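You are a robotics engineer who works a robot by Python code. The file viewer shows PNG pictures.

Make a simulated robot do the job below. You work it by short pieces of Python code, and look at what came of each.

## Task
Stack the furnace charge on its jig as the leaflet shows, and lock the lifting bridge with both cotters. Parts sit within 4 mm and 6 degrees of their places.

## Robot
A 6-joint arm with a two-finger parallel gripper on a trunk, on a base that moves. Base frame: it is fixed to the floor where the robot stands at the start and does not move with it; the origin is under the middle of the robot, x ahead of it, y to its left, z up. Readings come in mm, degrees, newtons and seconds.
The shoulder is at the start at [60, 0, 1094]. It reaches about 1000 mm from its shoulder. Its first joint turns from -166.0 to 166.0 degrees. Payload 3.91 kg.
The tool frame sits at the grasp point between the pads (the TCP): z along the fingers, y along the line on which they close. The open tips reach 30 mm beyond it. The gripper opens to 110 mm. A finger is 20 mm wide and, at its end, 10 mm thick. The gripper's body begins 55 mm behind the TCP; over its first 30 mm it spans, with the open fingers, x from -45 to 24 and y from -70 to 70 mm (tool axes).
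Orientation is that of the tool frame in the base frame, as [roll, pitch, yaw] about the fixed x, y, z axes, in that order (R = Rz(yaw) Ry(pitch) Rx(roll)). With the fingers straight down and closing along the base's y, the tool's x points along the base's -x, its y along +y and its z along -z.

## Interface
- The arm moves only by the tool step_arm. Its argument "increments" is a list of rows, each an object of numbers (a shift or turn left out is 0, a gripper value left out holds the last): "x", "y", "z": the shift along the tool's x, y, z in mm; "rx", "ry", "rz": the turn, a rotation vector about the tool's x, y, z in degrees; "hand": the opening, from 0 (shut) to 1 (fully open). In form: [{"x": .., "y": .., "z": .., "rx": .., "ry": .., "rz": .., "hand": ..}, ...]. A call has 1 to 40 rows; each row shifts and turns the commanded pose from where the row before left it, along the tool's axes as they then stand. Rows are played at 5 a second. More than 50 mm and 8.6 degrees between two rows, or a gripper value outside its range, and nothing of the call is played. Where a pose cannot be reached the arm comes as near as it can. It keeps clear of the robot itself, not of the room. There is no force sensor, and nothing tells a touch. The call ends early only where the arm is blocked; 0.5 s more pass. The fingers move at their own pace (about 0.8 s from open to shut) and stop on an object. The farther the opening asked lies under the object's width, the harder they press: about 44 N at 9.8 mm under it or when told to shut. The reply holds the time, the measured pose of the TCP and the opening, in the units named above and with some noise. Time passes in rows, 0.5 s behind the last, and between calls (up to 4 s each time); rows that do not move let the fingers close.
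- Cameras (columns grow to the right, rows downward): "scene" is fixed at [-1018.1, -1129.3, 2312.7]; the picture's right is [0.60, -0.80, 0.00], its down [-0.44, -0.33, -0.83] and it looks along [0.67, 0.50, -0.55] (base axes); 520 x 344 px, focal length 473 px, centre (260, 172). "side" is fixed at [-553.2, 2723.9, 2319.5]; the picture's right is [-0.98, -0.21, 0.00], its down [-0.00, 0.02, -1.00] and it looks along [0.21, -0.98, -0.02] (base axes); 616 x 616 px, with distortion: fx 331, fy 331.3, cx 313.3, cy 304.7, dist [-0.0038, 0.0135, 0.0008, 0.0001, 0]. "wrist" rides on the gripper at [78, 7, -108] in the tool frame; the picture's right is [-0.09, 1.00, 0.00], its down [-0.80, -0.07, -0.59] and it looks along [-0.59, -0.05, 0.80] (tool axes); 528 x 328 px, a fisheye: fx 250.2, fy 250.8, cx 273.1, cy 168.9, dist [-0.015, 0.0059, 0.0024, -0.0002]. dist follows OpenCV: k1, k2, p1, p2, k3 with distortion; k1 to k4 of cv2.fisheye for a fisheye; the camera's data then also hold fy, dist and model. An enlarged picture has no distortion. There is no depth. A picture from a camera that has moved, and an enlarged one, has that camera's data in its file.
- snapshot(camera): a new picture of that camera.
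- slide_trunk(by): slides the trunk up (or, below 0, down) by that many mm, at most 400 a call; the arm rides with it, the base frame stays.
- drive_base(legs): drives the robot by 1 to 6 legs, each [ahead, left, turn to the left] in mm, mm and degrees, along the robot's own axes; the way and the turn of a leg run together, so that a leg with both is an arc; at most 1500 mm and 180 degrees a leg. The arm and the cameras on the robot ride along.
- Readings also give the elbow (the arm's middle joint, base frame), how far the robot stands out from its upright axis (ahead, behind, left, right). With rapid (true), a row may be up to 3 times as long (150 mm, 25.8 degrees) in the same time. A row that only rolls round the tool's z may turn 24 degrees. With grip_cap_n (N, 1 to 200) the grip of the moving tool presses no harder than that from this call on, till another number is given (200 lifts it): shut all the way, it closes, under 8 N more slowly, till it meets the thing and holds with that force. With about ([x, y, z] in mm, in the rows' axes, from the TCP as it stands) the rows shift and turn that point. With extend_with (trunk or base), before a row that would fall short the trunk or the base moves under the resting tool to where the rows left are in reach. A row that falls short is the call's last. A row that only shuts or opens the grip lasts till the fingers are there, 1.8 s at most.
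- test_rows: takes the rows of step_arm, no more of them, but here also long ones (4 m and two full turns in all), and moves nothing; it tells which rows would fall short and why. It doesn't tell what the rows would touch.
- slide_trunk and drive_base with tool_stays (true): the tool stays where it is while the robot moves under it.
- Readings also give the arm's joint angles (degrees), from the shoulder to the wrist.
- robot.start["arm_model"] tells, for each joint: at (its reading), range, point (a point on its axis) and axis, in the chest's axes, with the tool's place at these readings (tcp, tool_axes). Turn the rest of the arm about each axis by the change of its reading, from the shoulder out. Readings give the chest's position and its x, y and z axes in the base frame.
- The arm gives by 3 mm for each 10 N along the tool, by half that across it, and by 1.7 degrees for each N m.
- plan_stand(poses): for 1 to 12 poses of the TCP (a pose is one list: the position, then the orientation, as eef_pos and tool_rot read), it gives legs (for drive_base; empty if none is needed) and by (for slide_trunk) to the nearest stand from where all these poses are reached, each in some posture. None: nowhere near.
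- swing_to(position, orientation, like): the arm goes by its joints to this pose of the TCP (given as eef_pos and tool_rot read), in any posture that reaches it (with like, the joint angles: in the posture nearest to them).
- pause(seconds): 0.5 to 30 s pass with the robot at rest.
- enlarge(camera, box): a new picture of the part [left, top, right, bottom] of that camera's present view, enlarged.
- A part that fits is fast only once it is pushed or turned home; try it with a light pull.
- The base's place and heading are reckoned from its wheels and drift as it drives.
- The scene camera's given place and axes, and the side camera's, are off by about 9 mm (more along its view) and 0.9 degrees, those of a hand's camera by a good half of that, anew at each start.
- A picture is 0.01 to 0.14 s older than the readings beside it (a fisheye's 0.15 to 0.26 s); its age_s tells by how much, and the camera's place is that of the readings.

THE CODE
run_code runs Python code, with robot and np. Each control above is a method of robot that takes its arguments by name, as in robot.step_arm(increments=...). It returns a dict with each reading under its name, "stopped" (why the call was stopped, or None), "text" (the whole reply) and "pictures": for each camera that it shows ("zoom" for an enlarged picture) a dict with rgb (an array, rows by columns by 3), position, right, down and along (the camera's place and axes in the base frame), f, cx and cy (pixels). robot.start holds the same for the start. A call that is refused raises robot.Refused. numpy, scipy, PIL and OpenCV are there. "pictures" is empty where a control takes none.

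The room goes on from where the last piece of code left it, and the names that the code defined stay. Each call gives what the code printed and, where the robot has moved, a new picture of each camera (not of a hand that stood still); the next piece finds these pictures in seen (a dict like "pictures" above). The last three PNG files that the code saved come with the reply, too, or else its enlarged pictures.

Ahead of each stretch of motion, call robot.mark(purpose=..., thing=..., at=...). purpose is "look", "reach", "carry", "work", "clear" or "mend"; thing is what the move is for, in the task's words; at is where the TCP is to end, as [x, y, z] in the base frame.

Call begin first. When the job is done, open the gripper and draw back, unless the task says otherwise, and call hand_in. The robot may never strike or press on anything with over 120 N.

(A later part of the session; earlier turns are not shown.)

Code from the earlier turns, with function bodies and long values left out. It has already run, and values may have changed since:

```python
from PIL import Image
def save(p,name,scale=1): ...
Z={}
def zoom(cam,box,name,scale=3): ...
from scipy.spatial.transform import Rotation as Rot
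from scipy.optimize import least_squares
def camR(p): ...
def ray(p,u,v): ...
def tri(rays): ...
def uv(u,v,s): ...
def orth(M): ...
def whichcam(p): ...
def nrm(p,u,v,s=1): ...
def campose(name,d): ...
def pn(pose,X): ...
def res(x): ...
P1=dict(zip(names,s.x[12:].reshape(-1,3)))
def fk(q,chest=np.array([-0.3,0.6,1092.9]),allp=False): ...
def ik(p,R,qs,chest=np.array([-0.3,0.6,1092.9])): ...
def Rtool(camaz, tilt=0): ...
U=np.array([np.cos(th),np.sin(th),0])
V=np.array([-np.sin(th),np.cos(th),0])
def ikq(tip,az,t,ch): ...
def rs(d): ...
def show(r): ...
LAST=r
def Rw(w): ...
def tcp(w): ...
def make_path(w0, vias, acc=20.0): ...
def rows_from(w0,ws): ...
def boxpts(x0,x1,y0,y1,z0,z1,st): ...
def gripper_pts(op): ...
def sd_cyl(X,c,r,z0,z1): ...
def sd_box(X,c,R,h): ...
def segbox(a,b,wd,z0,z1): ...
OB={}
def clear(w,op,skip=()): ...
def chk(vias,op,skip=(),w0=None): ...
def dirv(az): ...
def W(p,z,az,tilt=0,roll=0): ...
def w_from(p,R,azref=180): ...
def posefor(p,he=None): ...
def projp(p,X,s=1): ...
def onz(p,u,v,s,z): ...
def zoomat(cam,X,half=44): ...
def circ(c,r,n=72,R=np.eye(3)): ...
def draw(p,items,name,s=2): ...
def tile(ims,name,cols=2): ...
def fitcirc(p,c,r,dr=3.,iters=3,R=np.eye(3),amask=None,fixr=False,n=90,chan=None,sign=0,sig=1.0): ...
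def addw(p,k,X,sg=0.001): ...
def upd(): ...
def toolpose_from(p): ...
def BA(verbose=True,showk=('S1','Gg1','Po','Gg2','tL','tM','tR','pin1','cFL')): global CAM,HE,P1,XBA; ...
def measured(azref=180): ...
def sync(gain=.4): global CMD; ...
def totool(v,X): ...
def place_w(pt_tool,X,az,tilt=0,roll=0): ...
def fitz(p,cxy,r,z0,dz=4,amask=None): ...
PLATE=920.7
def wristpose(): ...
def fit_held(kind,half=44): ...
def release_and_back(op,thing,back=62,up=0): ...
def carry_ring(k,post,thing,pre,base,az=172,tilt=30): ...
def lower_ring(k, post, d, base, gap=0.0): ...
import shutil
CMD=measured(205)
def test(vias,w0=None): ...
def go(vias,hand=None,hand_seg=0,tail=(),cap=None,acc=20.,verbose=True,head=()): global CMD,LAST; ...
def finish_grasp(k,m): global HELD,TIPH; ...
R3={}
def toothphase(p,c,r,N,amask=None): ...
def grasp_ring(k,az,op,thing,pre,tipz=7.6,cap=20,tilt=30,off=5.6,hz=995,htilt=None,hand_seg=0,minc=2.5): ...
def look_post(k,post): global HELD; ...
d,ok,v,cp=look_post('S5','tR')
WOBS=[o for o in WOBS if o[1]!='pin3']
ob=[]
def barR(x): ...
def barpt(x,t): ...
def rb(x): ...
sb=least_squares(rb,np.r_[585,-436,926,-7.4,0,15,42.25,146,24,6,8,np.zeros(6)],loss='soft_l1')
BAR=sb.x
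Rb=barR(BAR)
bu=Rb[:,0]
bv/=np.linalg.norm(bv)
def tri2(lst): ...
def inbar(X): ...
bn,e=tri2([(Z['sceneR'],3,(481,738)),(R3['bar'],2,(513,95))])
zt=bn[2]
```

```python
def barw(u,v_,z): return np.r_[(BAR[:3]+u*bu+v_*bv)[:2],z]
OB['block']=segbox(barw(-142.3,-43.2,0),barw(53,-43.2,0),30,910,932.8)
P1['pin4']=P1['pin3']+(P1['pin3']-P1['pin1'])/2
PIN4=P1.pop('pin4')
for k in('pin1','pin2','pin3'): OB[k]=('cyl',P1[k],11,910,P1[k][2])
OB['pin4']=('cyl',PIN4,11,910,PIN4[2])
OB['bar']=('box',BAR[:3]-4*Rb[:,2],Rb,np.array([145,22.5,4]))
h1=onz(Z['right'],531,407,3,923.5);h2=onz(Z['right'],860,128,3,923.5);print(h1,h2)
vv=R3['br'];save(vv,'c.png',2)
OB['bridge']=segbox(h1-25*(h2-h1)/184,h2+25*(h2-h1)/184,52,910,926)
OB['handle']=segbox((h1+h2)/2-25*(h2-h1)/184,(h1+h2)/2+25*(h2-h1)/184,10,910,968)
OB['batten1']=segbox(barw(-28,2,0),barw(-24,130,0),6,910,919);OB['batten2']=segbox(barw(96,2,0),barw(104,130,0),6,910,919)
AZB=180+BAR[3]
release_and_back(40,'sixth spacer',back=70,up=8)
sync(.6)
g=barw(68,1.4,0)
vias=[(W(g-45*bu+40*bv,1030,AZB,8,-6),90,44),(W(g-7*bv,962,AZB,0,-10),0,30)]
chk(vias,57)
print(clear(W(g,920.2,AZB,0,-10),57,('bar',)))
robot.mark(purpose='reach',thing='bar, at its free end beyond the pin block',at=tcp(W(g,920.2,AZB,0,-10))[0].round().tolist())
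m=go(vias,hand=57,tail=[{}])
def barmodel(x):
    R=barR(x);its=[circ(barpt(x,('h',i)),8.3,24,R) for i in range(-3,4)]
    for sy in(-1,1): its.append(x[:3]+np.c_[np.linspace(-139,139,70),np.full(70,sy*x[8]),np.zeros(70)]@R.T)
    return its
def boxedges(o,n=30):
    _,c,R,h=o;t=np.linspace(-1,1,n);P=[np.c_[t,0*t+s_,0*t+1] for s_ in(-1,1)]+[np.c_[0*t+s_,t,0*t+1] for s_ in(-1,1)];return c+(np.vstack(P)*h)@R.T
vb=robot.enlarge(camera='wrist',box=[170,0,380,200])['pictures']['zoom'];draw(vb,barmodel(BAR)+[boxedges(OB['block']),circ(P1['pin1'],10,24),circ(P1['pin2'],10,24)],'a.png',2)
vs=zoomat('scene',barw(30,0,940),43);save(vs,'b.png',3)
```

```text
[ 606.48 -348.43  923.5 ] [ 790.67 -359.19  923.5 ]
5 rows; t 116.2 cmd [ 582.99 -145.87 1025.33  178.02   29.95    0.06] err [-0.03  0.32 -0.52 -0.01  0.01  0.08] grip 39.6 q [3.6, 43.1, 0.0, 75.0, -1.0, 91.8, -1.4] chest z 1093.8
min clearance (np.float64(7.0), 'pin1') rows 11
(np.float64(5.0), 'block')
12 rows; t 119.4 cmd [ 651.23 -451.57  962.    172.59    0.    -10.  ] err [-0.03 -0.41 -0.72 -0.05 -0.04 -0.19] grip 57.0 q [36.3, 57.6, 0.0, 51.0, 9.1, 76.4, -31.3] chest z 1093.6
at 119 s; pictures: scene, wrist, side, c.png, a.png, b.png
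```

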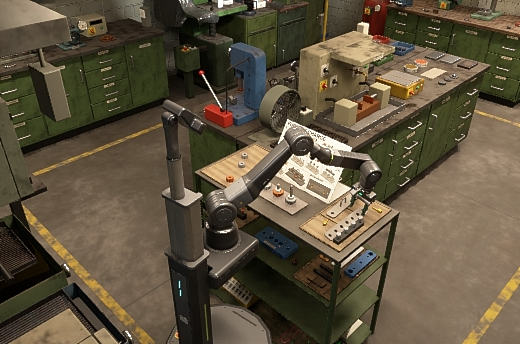

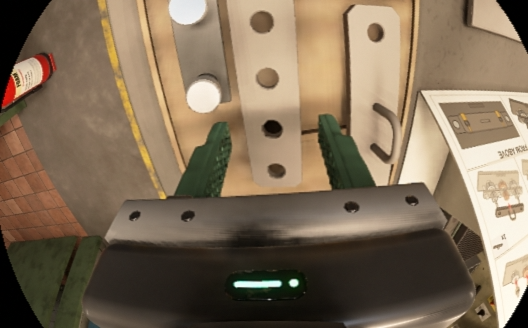

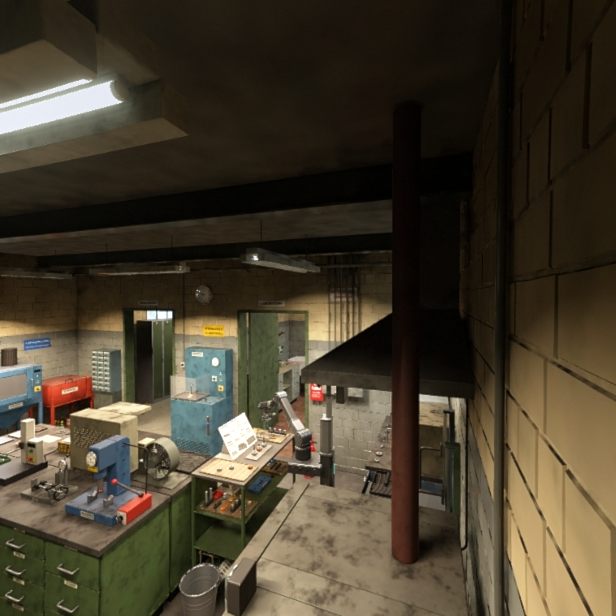

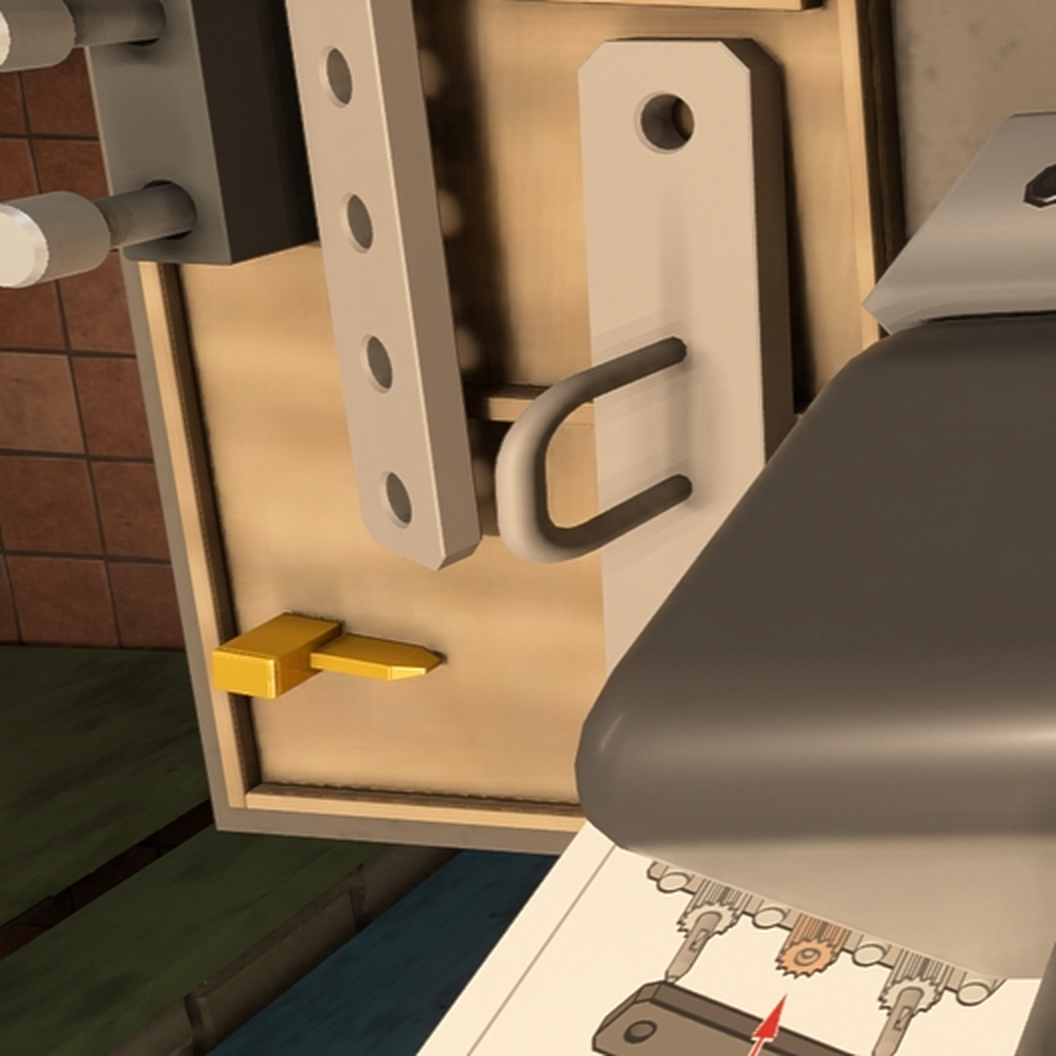

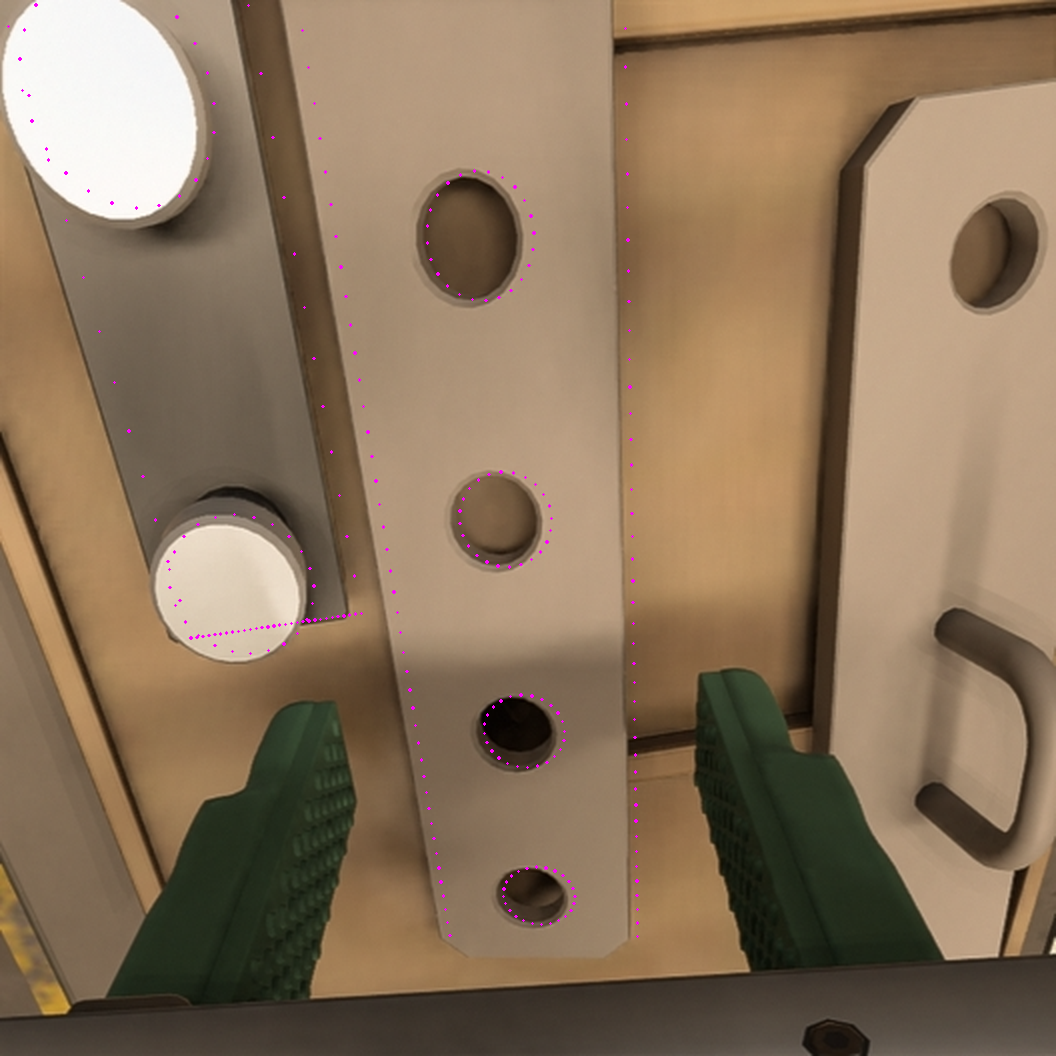

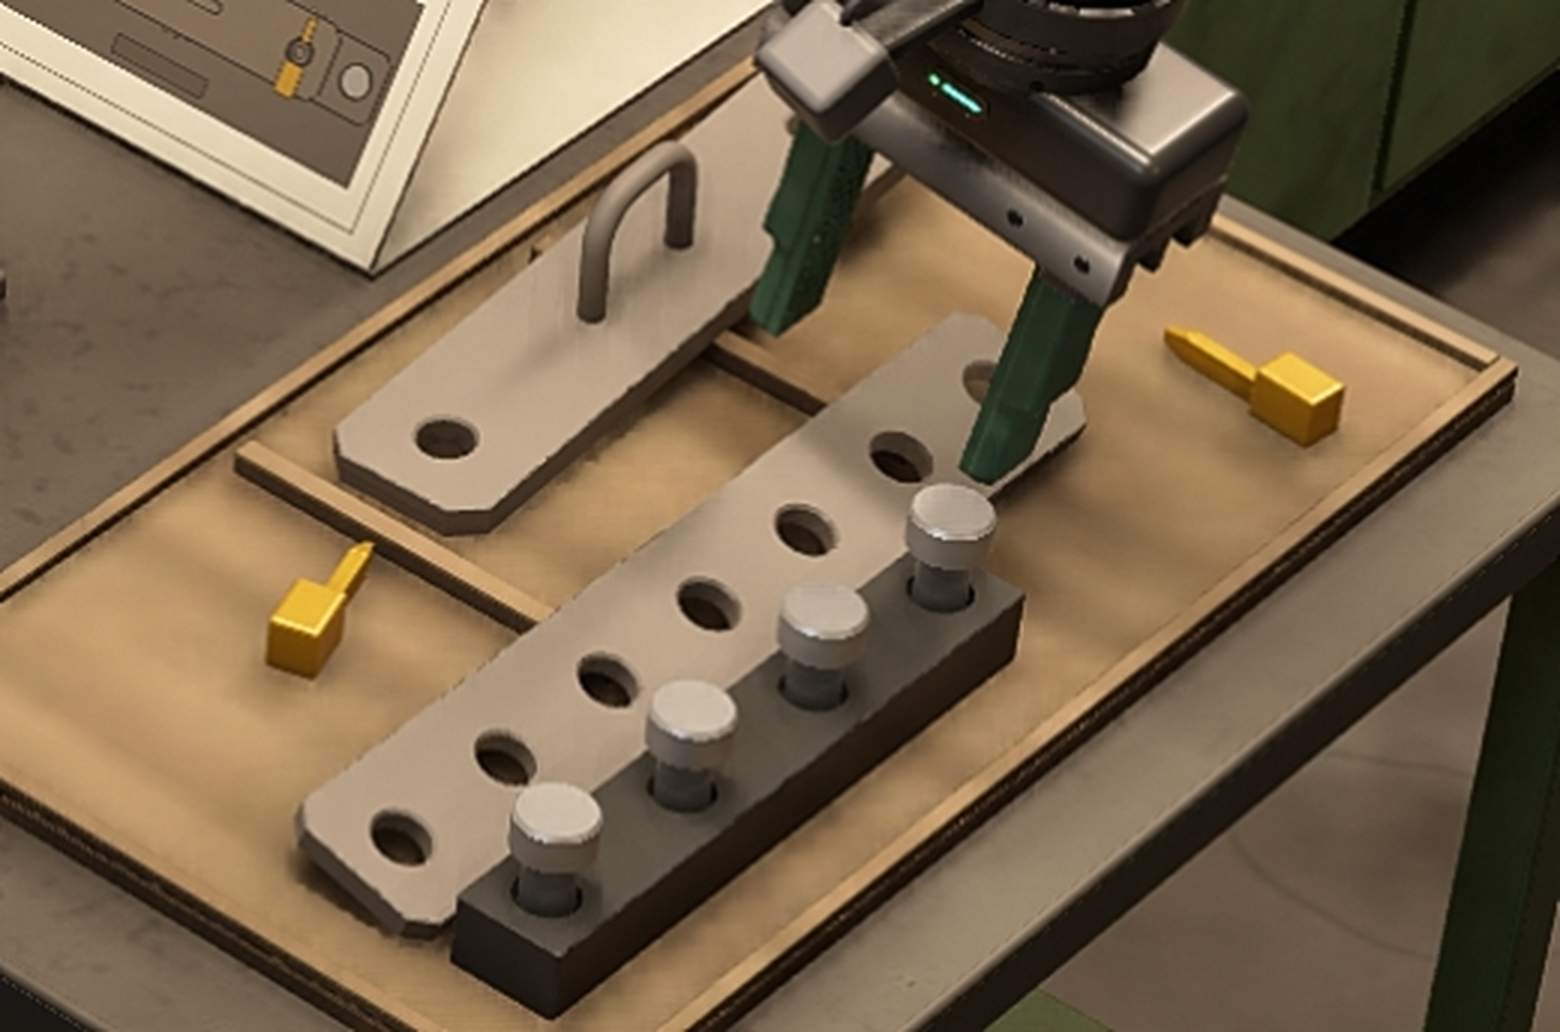

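```python
dd=[]
for i in range(0,4):
    X=barpt(BAR,('h',i));vv=zoomat('wrist',X,30);c2,r_,e=fitcirc(vv,X-1.5*bv,8.6,.9,R=Rb,sign=1,iters=2);print(i,Rb.T@(c2-X),round(r_,2),round(e,3))
    c3,r3,e3=fitcirc(vv,X-1.5*bv-Rb[:,2],7.7,1.,R=Rb,sign=1,iters=2);print('   bore',Rb.T@(c3-X),round(r3,2),round(e3,3));dd.append(c2-X)
ims=[]
for k in('pin1','pin2'):
    vv=zoomat('wrist',P1[k],36);c2,r_,e=fitcirc(vv,P1[k]-1.5*bv,10.,1.2,sign=-1,iters=2);print(k,c2-P1[k],round(r_,2),round(e,3));ims.append(draw(vv,[circ(c2,r_,36)],None,1));R3[k+'top']=(vv,c2)
R3['br2']=zoomat('wrist',(h1+h2)/2-[40,0,0],70);save(R3['br2'],'b.png',2)
tile(ims,'a.png')
```

```text
0 [ 0.26 -1.68  0.42] 8.28 0.137
   bore [ 0.12 -2.3  -0.58] 7.89 0.024
1 [-0.16 -1.62  0.42] 8.24 0.104
   bore [ 0.05 -1.82 -0.58] 8.28 0.111
2 [ 0.54 -2.11  0.42] 8.61 0.099
   bore [ 0.22 -2.22 -0.58] 7.9 0.025
3 [ 0.44 -2.09  0.42] 8.72 0.066
   bore [ 0.25 -2.21 -0.58] 7.91 0.03
pin1 [ 0.68 -2.41  0.  ] 9.94 0.017
pin2 [ 0.64 -2.37  0.  ] 9.93 0.02
at 119 s; pictures: b.png, a.png
```

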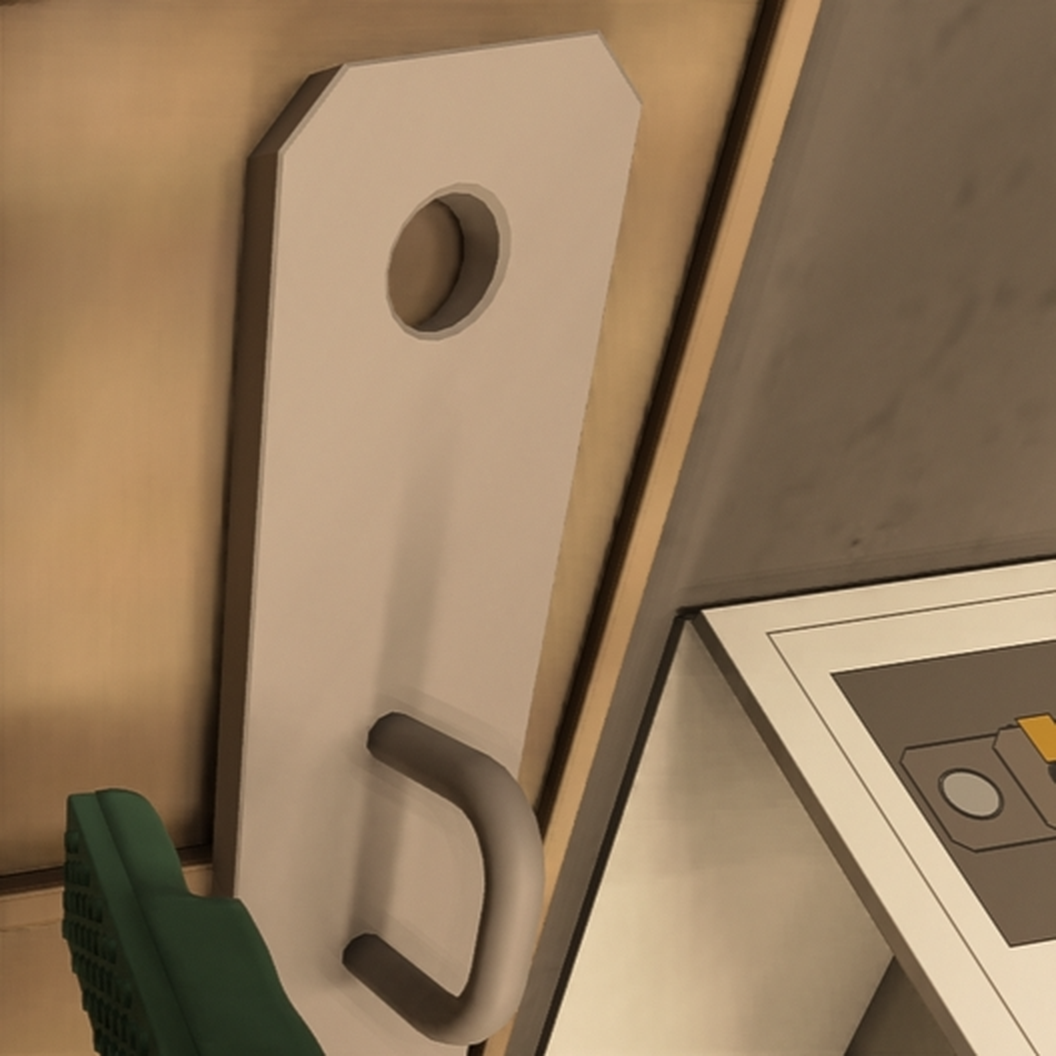

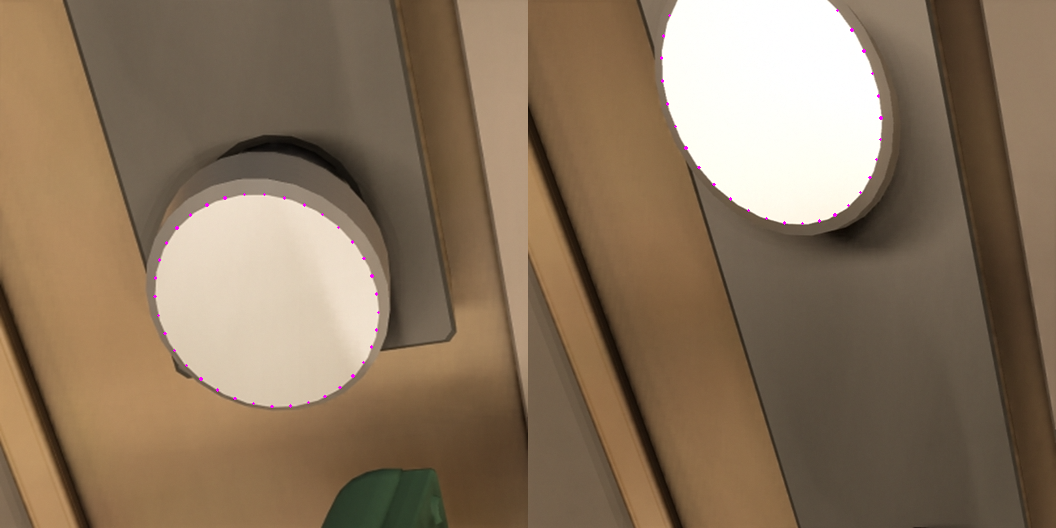

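```python
for k in('pin1','pin2'): addw(R3[k+'top'][0],k,R3[k+'top'][1],.001)
old=P1['pin1'].copy();BA(showk=('tL','tR','pin1','pin2','pin3'));sh=P1['pin1']-old;sh[2]=0;print(sh)
for k in('block','bar','bridge','handle','batten1','batten2'): OB[k][1][:]+=sh
BAR[:3]+=sh
campose_now=w_from(*wristpose(),AZB)
rel=np.array([.2*bu[0],.2*bu[1],0])-2.15*bv-sh   # what this view sees beyond the updated map
CMD[:3]=(campose_now[:3]-rel)*np.array([1,1,.5])+CMD[:3]*np.array([0,0,.5]);print(CMD)
g=barw(68,1.4,0)
vias=[(W(g-3.5*bv,940,AZB,0,-10),0,20),(W(g,920.2,AZB,0,-10),0,11)]
chk(vias,57,('bar',))
m=go(vias,tail=[{},{'hand':0},{}],cap=35)
vb=robot.enlarge(camera='wrist',box=[170,0,380,200])['pictures']['zoom'];draw(vb,barmodel(BAR)+[boxedges(OB['block'])],'a.png',2)
vs=zoomat('scene',barw(30,0,930),35);save(vs,'b.png',3)
```

```text
cost 27.3 283 HE [-1.15 -0.83 -5.97  0.26 -0.08  0.36] sd [0.39 0.21 0.59 0.1  0.06 0.05] [ 0.65 -1.31 -1.47]
view noise [[0.7, 0.2, -0.0], [-0.5, -0.4, -0.5], [0.4, 0.3, -0.1], [-0.5, 0.6, 0.1], [-0.1, -1.4, 0.4], [0.8, 0.7, 0.0], [-0.6, -0.4, 0.0], [0.5, -0.4, 0.0], [0.9, -0.7, 0.0], [-0.4, 0.5, -0.0], [-0.6, -0.0, 0.0], [-0.3, 1.0, -0.1]]
tL [ 576.73   22.6  1026.24] [0.27 0.3  0.7 ]
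tR [ 553.97 -144.95 1026.23] [0.29 0.34 0.71]
pin1 [ 615.55 -486.67  960.58] [0.55 0.65 0.91]
pin2 [ 561.16 -479.3   960.6 ] [0.51 0.64 0.9 ]
pin3 [ 507.33 -471.55  960.63] [0.83 0.78 0.91]
[ 0.4  -1.43  0.  ]
[ 651.76 -450.9   961.64  172.59    0.    -10.  ]
min clearance (np.float64(5.0), 'block') rows 4
7 rows; t 121.7 cmd [ 652.53 -446.06  920.2   172.59    0.    -10.  ] err [-1.43  0.41  0.47 -0.08  0.2  -0.24] grip 46.2 q [35.8, 60.1, 0.0, 53.1, 9.3, 71.8, -31.6] chest z 1093.6
at 122 s; pictures: scene, wrist, side, a.png, b.png
```

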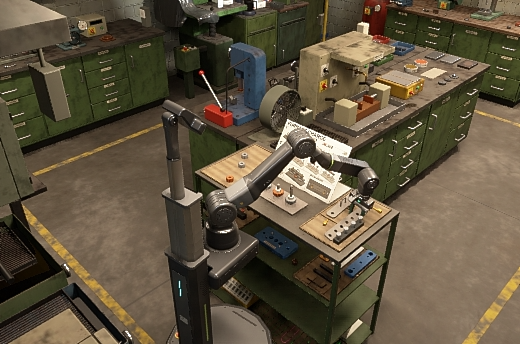

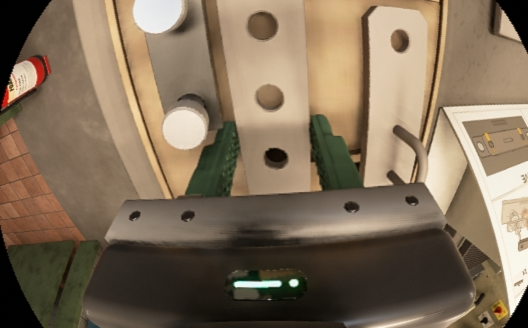

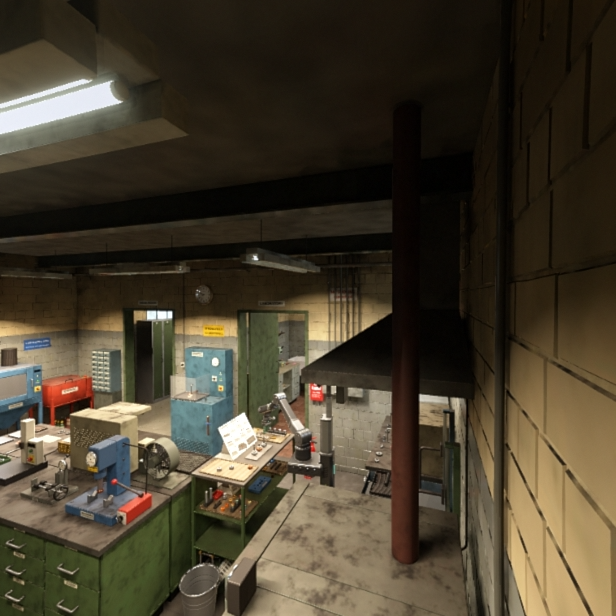

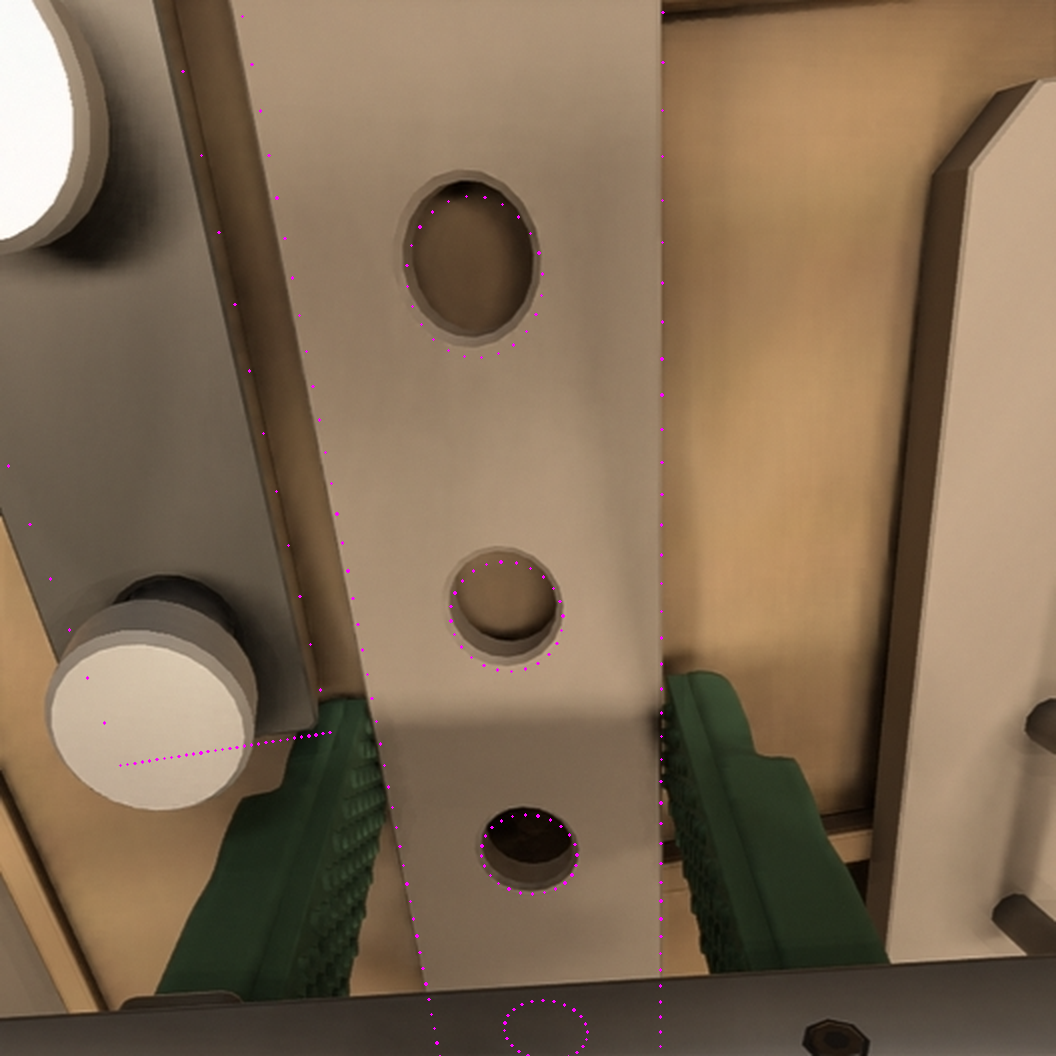

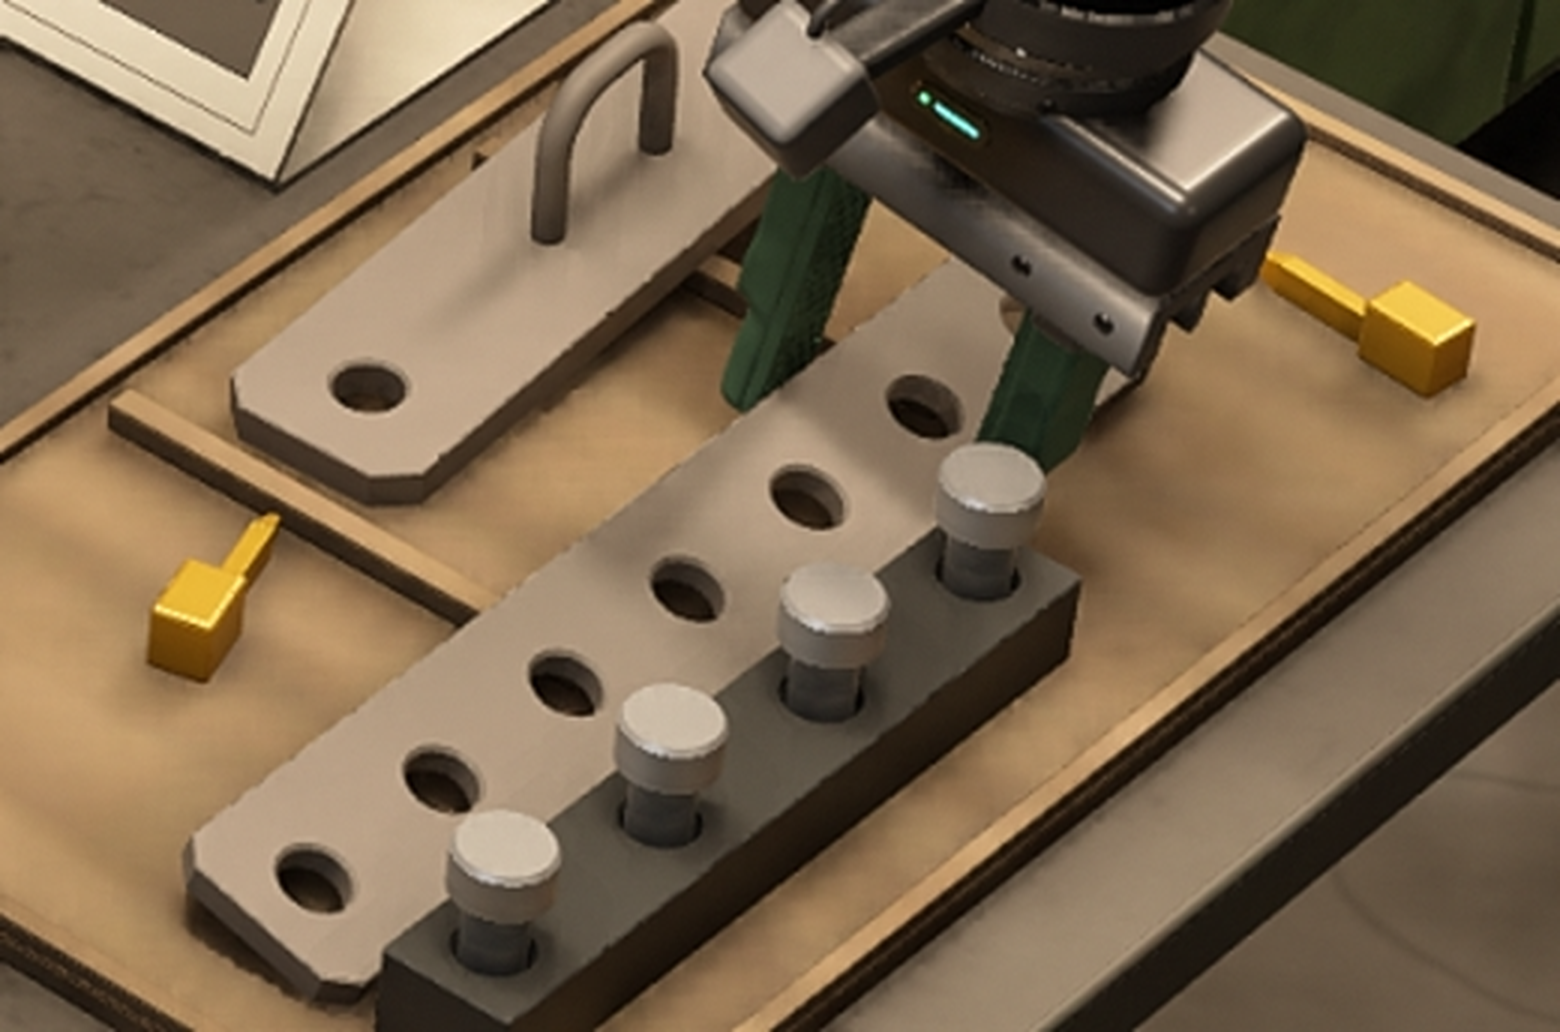

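```python
w1=CMD.copy();w1[:3]+=18.5*bv+[0,0,1.6];w1[5]=3.5
wm=CMD.copy();wm[:3]+=6*bv+[0,0,2.2];wm[5]=-4
robot.mark(purpose='work',thing='bar: draw it clear of the pin block so that its middle can be gripped',at=tcp(w1)[0].round().tolist())
m=go([(wm,3,12),(w1,0,12)],tail=[{}],acc=10)
B2=BAR.copy();B2[:3]+=19.5*bv;B2[2]=927.5;B2[5]=2;B2[4]=0
vb=robot.enlarge(camera='wrist',box=[170,0,380,200])['pictures']['zoom'];draw(vb,barmodel(B2)+[boxedges(OB['block'])],'a.png',2)
vs=zoomat('scene',barw(-30,0,930),43);draw(vs,barmodel(B2),'b.png',3)
vs2=zoomat('side',barw(-30,0,930),30);save(vs2,'c.png',2)
```

```text
9 rows; t 123.6 cmd [ 654.92 -427.71  921.8   172.59    0.      3.5 ] err [-1.48 -0.57  0.19  0.34  0.11  0.09] grip 46.2 q [29.8, 55.8, 0.0, 64.1, -3.9, 58.8, -20.7] chest z 1093.6
at 124 s; pictures: scene, wrist, side, a.png, b.png, c.png
```

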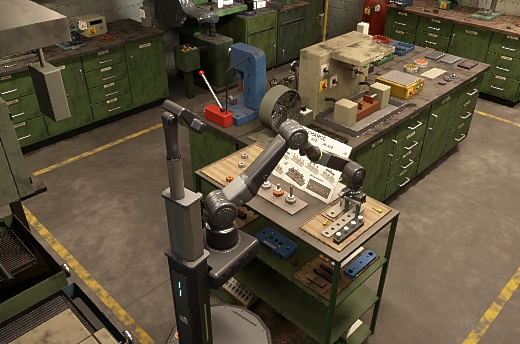

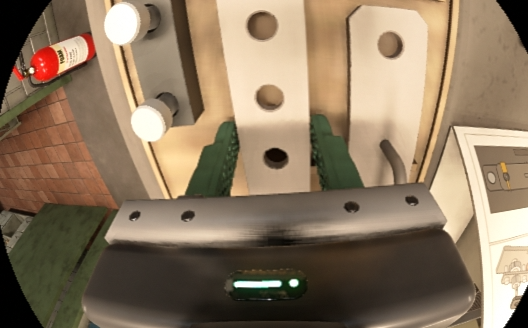

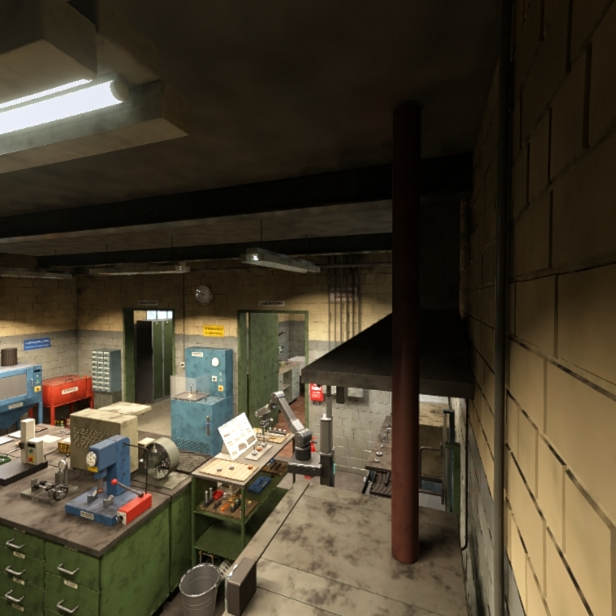

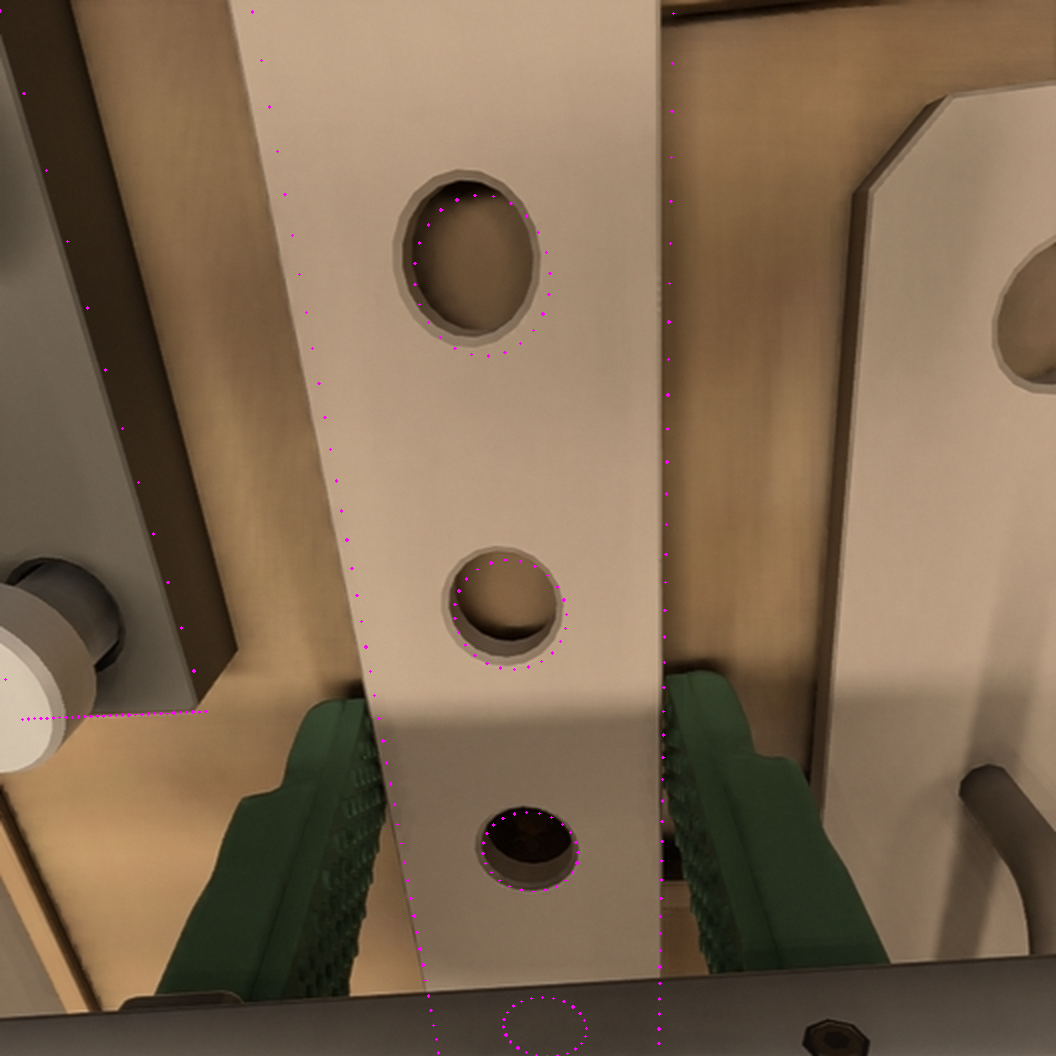

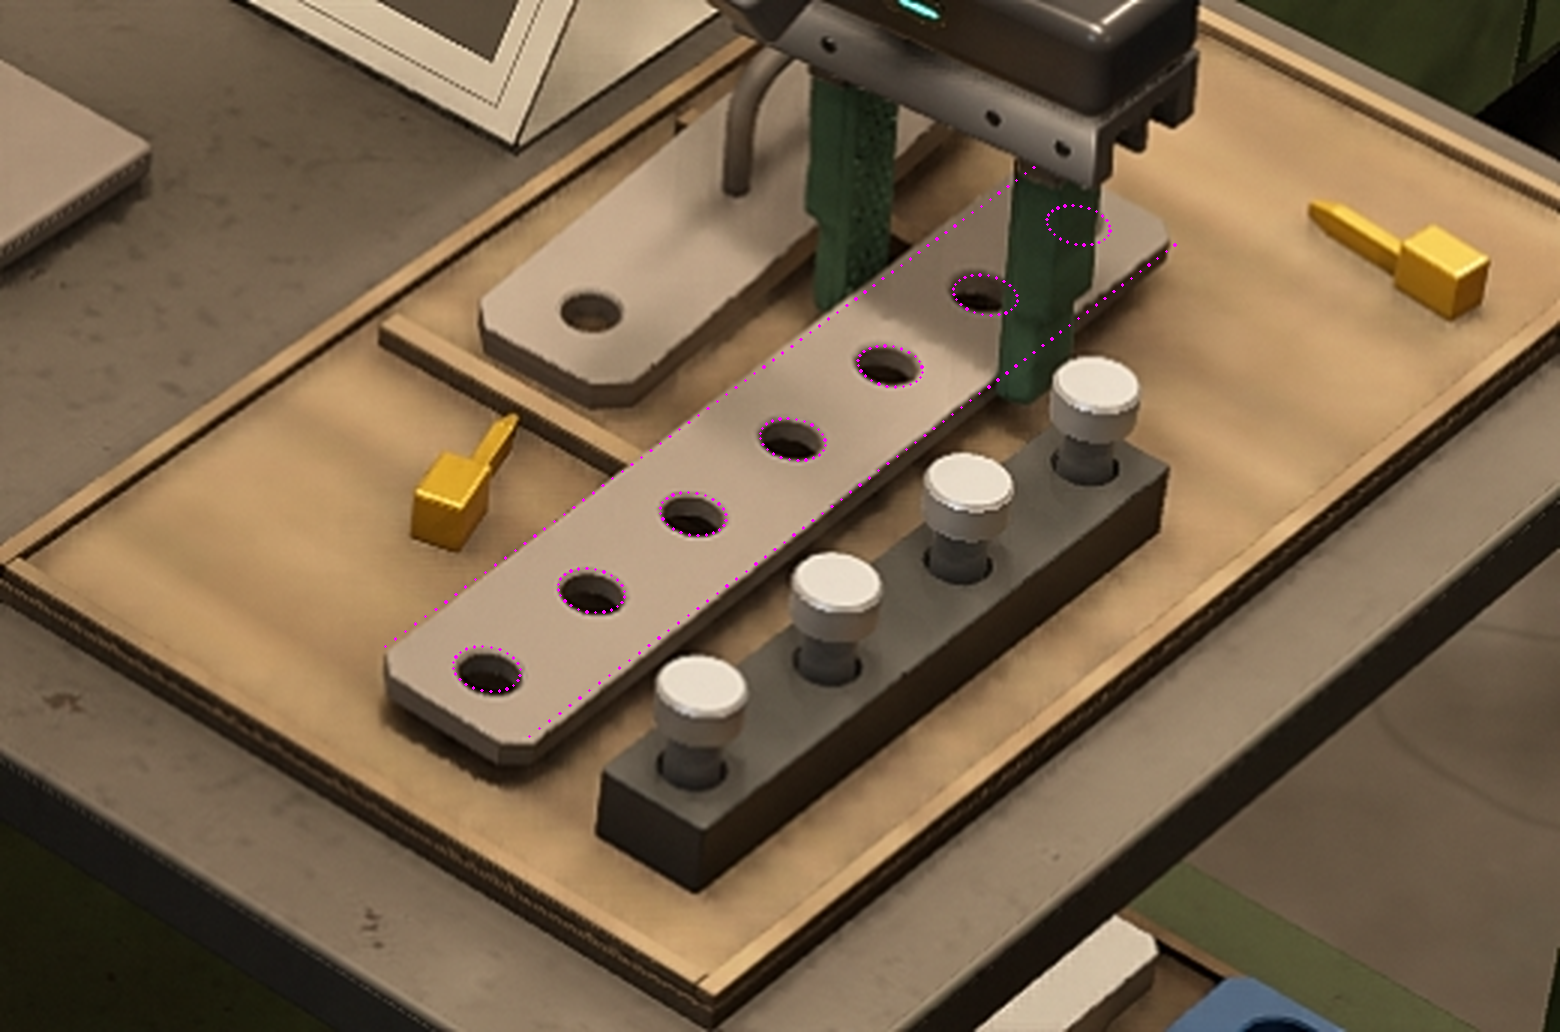

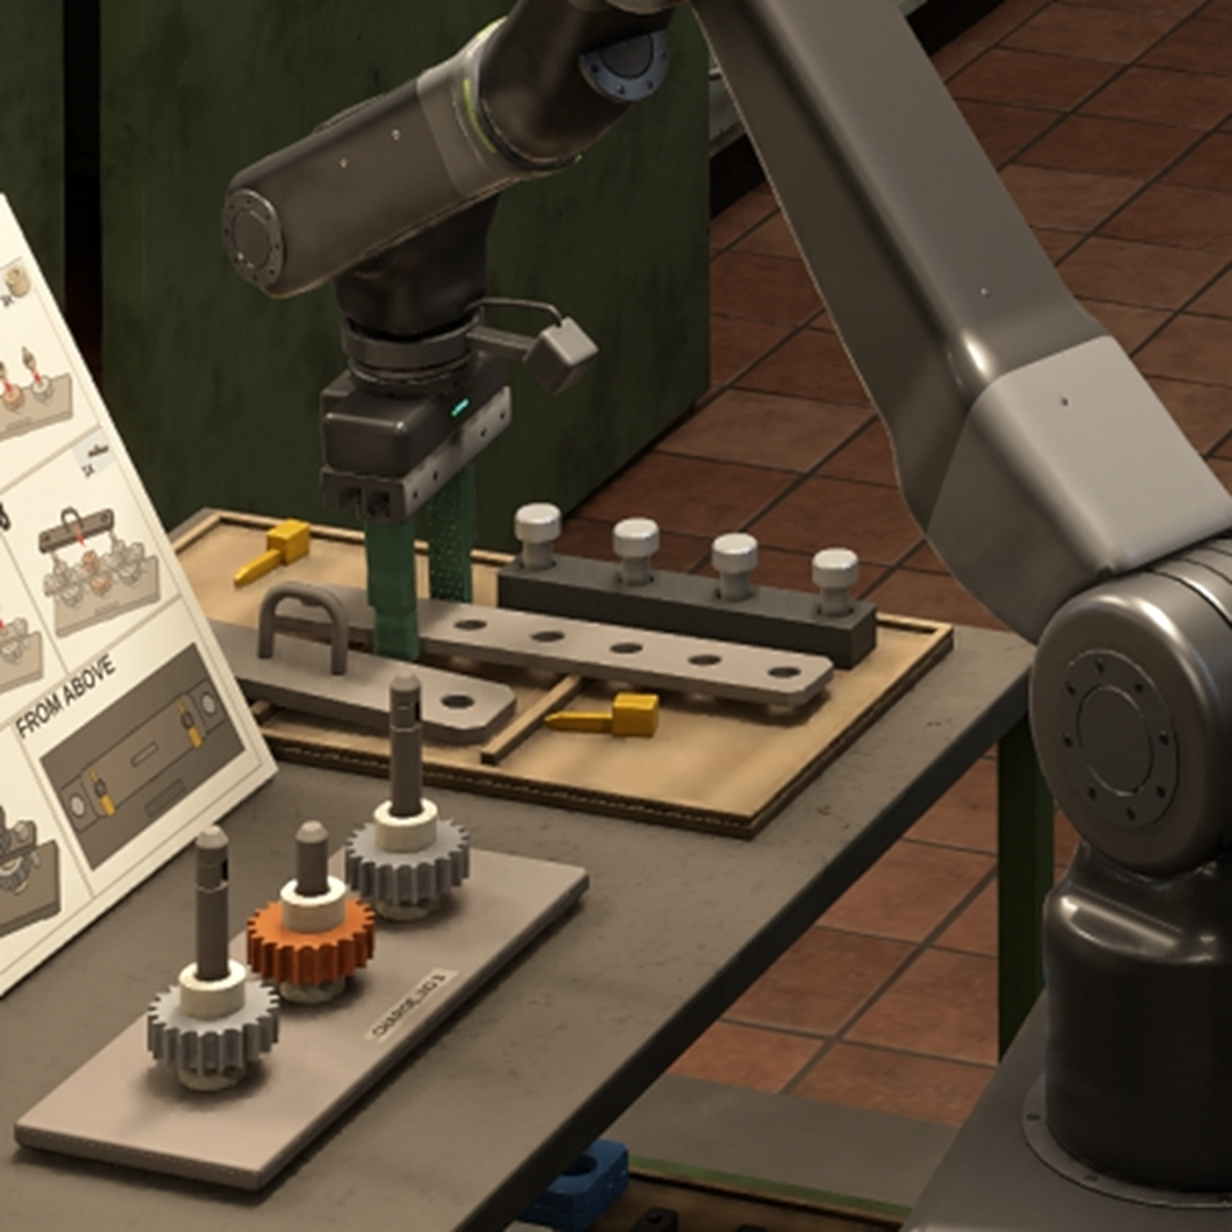

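```python
sync(.6)
OB['bar']=('box',barw(0,18.3,923.3),np.c_[bu,bv,[0,0,1]],np.array([145,22.7,4]))
w2=W(barw(-3,18.1,0),916.8,AZB+.3,0,0);wm=W(barw(35,18.3,0),918,AZB+.3,0,0)
vias=[(wm,15,22),(w2,0,22)]
chk(vias,55,('bar',))
robot.mark(purpose='reach',thing='bar, at its middle',at=tcp(w2)[0].round().tolist())
m=go(vias,head=[{'hand':55/110}],tail=[{},{'hand':0},{}],cap=200)
B2=BAR.copy();B2[:3]=barw(0,18.1,927.3);B2[3]+=.3;B2[4:6]=0
vb=robot.enlarge(camera='wrist',box=[170,0,380,200])['pictures']['zoom'];draw(vb,barmodel(B2),'a.png',2)
vs=zoomat('scene',barw(-30,0,930),43);draw(vs,barmodel(B2),'b.png',3)
```

```text
min clearance (np.float64(2.0), 'block') rows 5
9 rows; t 126.9 cmd [ 584.28 -420.35  916.8   172.89    0.      0.  ] err [ 0.85 -0.26 -0.03 -0.36  0.19 -0.04] grip 45.8 q [33.9, 50.9, 0.0, 75.0, 0.0, 54.3, -26.3] chest z 1093.6
at 127 s; pictures: scene, wrist, side, a.png, b.png
```

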